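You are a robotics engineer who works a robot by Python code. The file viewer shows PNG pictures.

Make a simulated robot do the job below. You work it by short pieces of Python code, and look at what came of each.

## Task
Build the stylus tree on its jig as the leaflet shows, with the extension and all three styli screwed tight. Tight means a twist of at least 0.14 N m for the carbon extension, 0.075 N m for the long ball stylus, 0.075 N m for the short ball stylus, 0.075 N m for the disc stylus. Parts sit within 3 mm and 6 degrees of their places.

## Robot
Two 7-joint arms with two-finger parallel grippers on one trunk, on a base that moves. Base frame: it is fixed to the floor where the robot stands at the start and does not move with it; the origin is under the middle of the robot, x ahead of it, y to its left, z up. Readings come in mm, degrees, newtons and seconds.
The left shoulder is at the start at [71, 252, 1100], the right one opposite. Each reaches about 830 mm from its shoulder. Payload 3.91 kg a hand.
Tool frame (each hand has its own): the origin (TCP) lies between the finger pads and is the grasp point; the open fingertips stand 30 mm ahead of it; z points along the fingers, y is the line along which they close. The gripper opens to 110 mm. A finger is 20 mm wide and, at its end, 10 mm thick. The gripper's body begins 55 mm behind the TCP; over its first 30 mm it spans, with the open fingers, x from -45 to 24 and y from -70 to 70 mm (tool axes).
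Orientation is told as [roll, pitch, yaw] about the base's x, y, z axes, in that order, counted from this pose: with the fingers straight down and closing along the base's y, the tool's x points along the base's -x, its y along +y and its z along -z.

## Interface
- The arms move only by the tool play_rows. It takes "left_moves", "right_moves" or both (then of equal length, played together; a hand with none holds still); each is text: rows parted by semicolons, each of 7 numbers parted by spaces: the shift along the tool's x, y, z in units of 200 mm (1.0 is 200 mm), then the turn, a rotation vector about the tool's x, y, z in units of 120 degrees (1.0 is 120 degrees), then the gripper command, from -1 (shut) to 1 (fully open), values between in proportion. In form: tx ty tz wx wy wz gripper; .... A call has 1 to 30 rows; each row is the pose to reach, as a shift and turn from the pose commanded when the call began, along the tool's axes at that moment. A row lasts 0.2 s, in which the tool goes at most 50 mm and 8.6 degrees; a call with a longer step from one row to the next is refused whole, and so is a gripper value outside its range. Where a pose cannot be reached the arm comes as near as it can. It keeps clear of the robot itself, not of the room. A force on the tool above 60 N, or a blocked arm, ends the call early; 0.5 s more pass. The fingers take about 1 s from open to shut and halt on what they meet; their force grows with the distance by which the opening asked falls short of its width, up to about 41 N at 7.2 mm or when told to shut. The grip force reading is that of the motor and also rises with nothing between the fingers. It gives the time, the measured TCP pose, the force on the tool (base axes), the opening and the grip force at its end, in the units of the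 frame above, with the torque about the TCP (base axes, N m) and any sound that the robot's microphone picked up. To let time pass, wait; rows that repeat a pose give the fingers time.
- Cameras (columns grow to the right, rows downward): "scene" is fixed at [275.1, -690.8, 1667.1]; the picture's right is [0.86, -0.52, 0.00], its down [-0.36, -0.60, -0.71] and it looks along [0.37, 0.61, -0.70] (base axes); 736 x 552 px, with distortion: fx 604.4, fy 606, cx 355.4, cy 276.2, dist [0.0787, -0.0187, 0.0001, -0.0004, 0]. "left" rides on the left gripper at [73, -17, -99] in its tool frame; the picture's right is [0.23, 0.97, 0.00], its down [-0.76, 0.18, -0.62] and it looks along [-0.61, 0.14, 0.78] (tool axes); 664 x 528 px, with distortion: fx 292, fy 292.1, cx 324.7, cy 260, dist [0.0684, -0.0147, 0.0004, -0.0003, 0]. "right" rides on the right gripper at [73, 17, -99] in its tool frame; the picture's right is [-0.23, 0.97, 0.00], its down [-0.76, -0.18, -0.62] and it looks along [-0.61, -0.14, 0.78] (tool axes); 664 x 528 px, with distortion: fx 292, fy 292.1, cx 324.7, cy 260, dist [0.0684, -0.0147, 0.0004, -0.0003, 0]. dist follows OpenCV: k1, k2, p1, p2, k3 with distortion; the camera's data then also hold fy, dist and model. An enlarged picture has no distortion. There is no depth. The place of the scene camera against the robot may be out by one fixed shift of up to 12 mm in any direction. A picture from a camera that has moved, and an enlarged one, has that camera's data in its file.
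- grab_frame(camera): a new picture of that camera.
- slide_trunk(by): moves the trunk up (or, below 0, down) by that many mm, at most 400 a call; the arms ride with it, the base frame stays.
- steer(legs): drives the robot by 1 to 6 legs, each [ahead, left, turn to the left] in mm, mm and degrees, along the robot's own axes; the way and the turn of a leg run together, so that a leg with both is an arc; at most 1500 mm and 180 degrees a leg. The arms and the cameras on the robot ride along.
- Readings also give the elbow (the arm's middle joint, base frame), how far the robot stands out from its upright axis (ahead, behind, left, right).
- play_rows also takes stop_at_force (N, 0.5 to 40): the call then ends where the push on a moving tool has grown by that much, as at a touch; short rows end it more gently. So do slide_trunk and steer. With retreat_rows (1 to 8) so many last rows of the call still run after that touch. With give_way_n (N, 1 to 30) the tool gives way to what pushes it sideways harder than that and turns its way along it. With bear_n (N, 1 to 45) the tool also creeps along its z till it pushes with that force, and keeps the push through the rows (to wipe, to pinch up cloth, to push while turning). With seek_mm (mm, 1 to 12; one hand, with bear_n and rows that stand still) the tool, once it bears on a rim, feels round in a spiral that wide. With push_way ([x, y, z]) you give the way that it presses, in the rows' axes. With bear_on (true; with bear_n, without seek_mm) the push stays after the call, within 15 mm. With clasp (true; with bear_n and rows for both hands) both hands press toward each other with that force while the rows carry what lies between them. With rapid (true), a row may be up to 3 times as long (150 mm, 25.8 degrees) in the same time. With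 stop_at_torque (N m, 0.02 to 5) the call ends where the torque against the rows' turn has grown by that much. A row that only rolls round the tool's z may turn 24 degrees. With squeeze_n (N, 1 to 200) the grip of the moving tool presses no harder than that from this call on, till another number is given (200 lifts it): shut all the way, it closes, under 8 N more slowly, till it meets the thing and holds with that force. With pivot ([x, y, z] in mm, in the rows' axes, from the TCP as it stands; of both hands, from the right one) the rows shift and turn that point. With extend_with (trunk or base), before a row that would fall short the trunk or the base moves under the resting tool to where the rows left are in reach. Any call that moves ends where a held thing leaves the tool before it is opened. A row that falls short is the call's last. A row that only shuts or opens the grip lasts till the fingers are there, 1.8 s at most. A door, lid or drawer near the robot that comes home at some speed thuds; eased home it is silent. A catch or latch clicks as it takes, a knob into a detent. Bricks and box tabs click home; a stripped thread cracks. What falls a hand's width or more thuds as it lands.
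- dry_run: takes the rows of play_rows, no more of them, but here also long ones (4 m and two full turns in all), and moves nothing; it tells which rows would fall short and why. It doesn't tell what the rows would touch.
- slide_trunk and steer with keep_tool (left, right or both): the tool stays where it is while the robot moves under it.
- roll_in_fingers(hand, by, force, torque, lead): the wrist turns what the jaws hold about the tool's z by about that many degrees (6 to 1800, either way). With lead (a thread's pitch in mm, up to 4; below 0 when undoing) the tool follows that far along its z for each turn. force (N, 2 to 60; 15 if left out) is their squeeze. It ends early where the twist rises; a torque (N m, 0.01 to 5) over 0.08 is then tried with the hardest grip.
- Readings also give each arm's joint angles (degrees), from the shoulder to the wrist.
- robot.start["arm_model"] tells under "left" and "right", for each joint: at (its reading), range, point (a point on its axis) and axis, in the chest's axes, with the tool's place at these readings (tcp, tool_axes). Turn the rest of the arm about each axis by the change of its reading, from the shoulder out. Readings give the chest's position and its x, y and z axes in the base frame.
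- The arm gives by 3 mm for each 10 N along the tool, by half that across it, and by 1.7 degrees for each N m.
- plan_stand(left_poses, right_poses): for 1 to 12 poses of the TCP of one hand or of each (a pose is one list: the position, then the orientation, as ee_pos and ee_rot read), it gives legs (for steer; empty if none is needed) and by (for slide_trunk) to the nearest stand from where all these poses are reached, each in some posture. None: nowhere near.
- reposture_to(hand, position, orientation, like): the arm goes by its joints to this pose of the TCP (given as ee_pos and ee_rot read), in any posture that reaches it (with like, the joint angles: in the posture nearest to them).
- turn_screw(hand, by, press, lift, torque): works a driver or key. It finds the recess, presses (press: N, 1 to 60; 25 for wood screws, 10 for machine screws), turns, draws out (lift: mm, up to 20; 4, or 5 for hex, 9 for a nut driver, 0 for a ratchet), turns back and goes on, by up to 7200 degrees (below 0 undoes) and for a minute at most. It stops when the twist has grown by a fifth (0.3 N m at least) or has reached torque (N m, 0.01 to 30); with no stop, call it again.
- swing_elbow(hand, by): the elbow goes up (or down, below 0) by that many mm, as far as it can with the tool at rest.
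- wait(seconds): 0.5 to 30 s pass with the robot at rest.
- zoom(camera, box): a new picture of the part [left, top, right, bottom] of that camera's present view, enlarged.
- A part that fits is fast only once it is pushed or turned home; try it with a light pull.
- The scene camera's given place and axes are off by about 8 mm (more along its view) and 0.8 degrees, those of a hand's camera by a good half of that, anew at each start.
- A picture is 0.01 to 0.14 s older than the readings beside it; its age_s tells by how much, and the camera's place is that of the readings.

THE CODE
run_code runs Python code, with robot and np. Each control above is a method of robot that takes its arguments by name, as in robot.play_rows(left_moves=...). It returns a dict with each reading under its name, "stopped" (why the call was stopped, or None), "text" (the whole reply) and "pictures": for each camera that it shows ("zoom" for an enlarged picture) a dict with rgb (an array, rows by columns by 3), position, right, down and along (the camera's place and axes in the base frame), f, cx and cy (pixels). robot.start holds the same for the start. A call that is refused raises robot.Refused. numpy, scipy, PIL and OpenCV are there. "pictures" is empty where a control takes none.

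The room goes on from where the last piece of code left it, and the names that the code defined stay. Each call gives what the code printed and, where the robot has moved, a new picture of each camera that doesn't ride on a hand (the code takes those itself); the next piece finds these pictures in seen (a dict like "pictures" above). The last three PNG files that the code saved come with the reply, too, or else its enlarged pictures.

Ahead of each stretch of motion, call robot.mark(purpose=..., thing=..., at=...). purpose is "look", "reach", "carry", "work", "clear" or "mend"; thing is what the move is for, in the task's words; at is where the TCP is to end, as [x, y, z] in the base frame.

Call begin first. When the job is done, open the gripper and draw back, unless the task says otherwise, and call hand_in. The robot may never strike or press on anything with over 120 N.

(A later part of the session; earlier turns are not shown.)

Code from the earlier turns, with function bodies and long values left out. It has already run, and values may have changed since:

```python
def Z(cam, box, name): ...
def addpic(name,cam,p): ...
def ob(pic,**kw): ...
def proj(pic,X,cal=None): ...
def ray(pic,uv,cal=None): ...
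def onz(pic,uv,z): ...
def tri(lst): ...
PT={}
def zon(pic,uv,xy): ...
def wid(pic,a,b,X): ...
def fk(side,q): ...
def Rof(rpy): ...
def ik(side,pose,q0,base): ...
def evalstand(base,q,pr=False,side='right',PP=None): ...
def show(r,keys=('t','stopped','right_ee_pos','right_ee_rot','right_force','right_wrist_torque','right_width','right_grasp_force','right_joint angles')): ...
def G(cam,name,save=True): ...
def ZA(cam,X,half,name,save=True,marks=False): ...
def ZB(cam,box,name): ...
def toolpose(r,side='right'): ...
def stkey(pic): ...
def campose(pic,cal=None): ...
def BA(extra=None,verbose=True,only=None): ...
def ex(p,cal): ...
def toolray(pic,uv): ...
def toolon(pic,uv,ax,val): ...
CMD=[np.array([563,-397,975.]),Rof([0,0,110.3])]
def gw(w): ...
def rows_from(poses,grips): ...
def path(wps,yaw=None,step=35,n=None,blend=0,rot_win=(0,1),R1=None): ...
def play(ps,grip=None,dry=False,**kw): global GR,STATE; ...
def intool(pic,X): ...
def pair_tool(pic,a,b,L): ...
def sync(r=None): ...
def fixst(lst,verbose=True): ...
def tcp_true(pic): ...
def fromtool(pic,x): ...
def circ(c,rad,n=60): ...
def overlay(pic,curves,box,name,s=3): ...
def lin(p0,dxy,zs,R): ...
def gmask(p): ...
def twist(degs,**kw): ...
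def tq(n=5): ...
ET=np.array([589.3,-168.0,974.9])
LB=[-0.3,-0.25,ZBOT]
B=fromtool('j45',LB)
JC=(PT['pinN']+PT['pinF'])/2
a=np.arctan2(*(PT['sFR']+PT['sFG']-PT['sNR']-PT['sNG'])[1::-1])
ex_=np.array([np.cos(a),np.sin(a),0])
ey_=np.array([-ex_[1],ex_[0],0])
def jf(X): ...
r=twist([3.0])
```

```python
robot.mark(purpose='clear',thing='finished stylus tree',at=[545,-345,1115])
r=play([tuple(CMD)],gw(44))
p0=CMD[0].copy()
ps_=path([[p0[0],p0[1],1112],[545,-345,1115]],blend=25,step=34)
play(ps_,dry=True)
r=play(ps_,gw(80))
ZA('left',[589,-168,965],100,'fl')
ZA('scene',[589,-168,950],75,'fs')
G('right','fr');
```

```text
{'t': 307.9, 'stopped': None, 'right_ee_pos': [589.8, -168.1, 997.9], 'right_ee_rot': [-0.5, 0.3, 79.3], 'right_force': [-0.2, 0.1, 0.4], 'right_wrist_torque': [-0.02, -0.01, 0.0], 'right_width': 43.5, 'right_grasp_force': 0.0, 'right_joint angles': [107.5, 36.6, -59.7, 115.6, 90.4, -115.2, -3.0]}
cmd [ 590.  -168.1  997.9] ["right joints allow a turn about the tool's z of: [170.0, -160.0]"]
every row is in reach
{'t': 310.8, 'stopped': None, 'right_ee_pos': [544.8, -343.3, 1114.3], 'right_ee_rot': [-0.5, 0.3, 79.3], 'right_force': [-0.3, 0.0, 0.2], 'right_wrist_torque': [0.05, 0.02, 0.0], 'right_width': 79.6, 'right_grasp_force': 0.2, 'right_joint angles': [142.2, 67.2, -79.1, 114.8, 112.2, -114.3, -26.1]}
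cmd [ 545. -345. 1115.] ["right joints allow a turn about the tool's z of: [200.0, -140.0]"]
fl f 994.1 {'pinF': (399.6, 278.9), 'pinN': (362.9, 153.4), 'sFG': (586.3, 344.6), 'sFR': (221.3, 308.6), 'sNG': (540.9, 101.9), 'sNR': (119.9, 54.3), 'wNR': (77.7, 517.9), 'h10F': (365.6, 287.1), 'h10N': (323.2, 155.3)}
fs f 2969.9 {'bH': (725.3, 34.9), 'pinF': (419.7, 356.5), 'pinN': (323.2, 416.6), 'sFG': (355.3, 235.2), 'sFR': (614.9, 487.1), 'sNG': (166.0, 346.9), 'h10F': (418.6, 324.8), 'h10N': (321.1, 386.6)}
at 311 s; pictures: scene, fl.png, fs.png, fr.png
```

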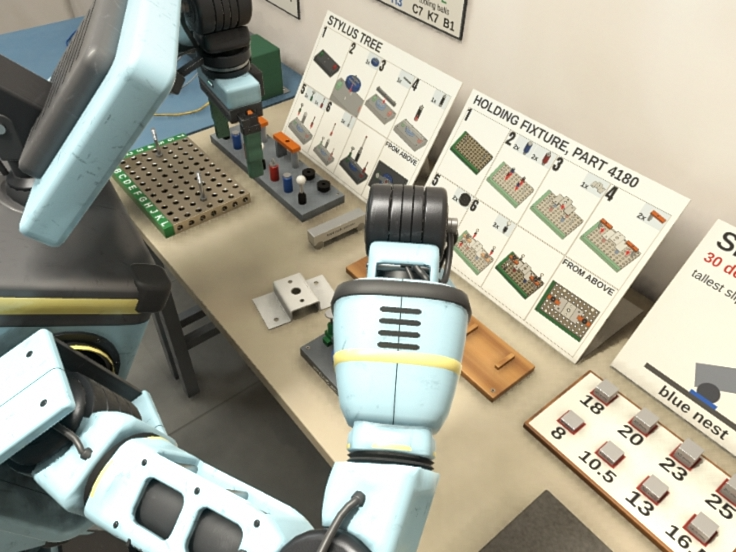

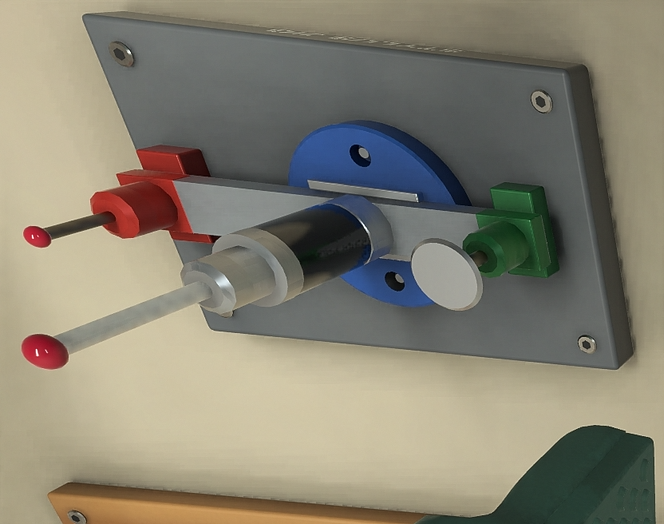

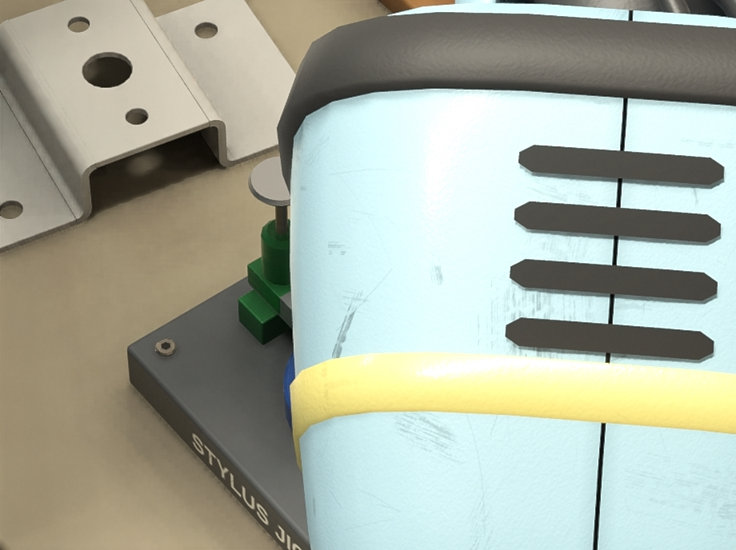

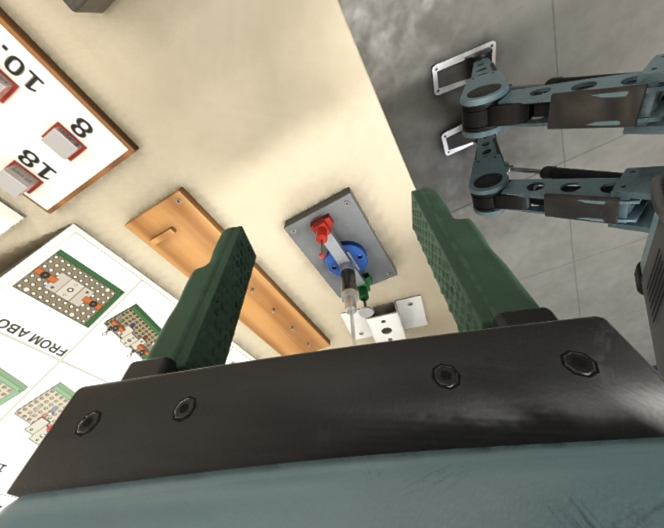

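```python
fixst([('fl','sNG',(541.5,101.5)),('fl','sFG',(587,344.5)),('fl','sNR',(120,54))])
for n,uv,z in [('short',(37.5,236.5),957.4),('long',(45,351.5),1042.4),('disc',(444,275),951.7),('holeN',(360,155.5),897.5),('holeF',(395,280.5),897.5)]: print(n,jf(onz('fl',uv,z)))
ZB('right',[260,180,460,350],'fr2')
```

```text
station [-0.16 -0.44 -0.6   0.01  0.01 -0.01] res [-0.12  0.1  -0.31 -0.18  0.31 -0.07]
short [ -0.29 -66.29 957.4 ]
long [   0.02    0.71 1042.4 ]
disc [  0.2   48.01 951.7 ]
holeN [-19.65   0.19 897.5 ]
holeF [ 19.97  -0.3  897.5 ]
fr2 f 905.5 {'bG': (60.2, 504.8), 'bH': (9.9, 449.3), 'ext': (46.2, 500.8), 'pinF': (252.5, 266.4), 'pinN': (330.5, 231.4), 'sFG': (276.7, 349.4), 'sFR': (125.1, 157.2), 'sNG': (422.6, 289.8), 'sNR': (289.8, 71.9), 'h10F': (255.5, 290.5), 'h10N': (336.6, 253.9)}
at 311 s; pictures: fr2.png
```

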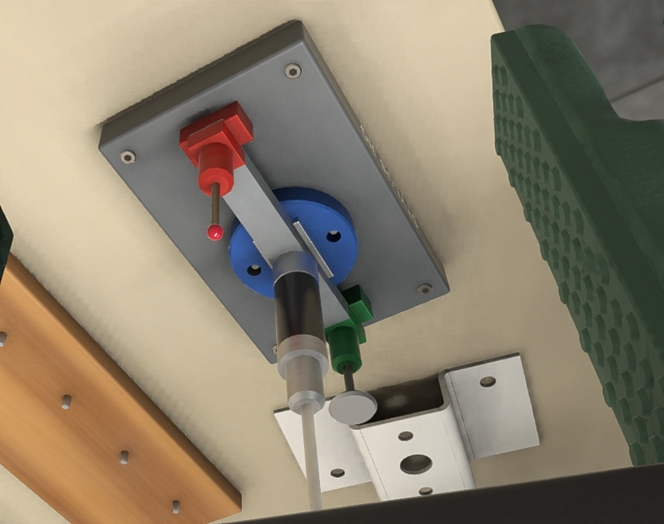

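Request:
hand_in()

```text
Handed in.
```

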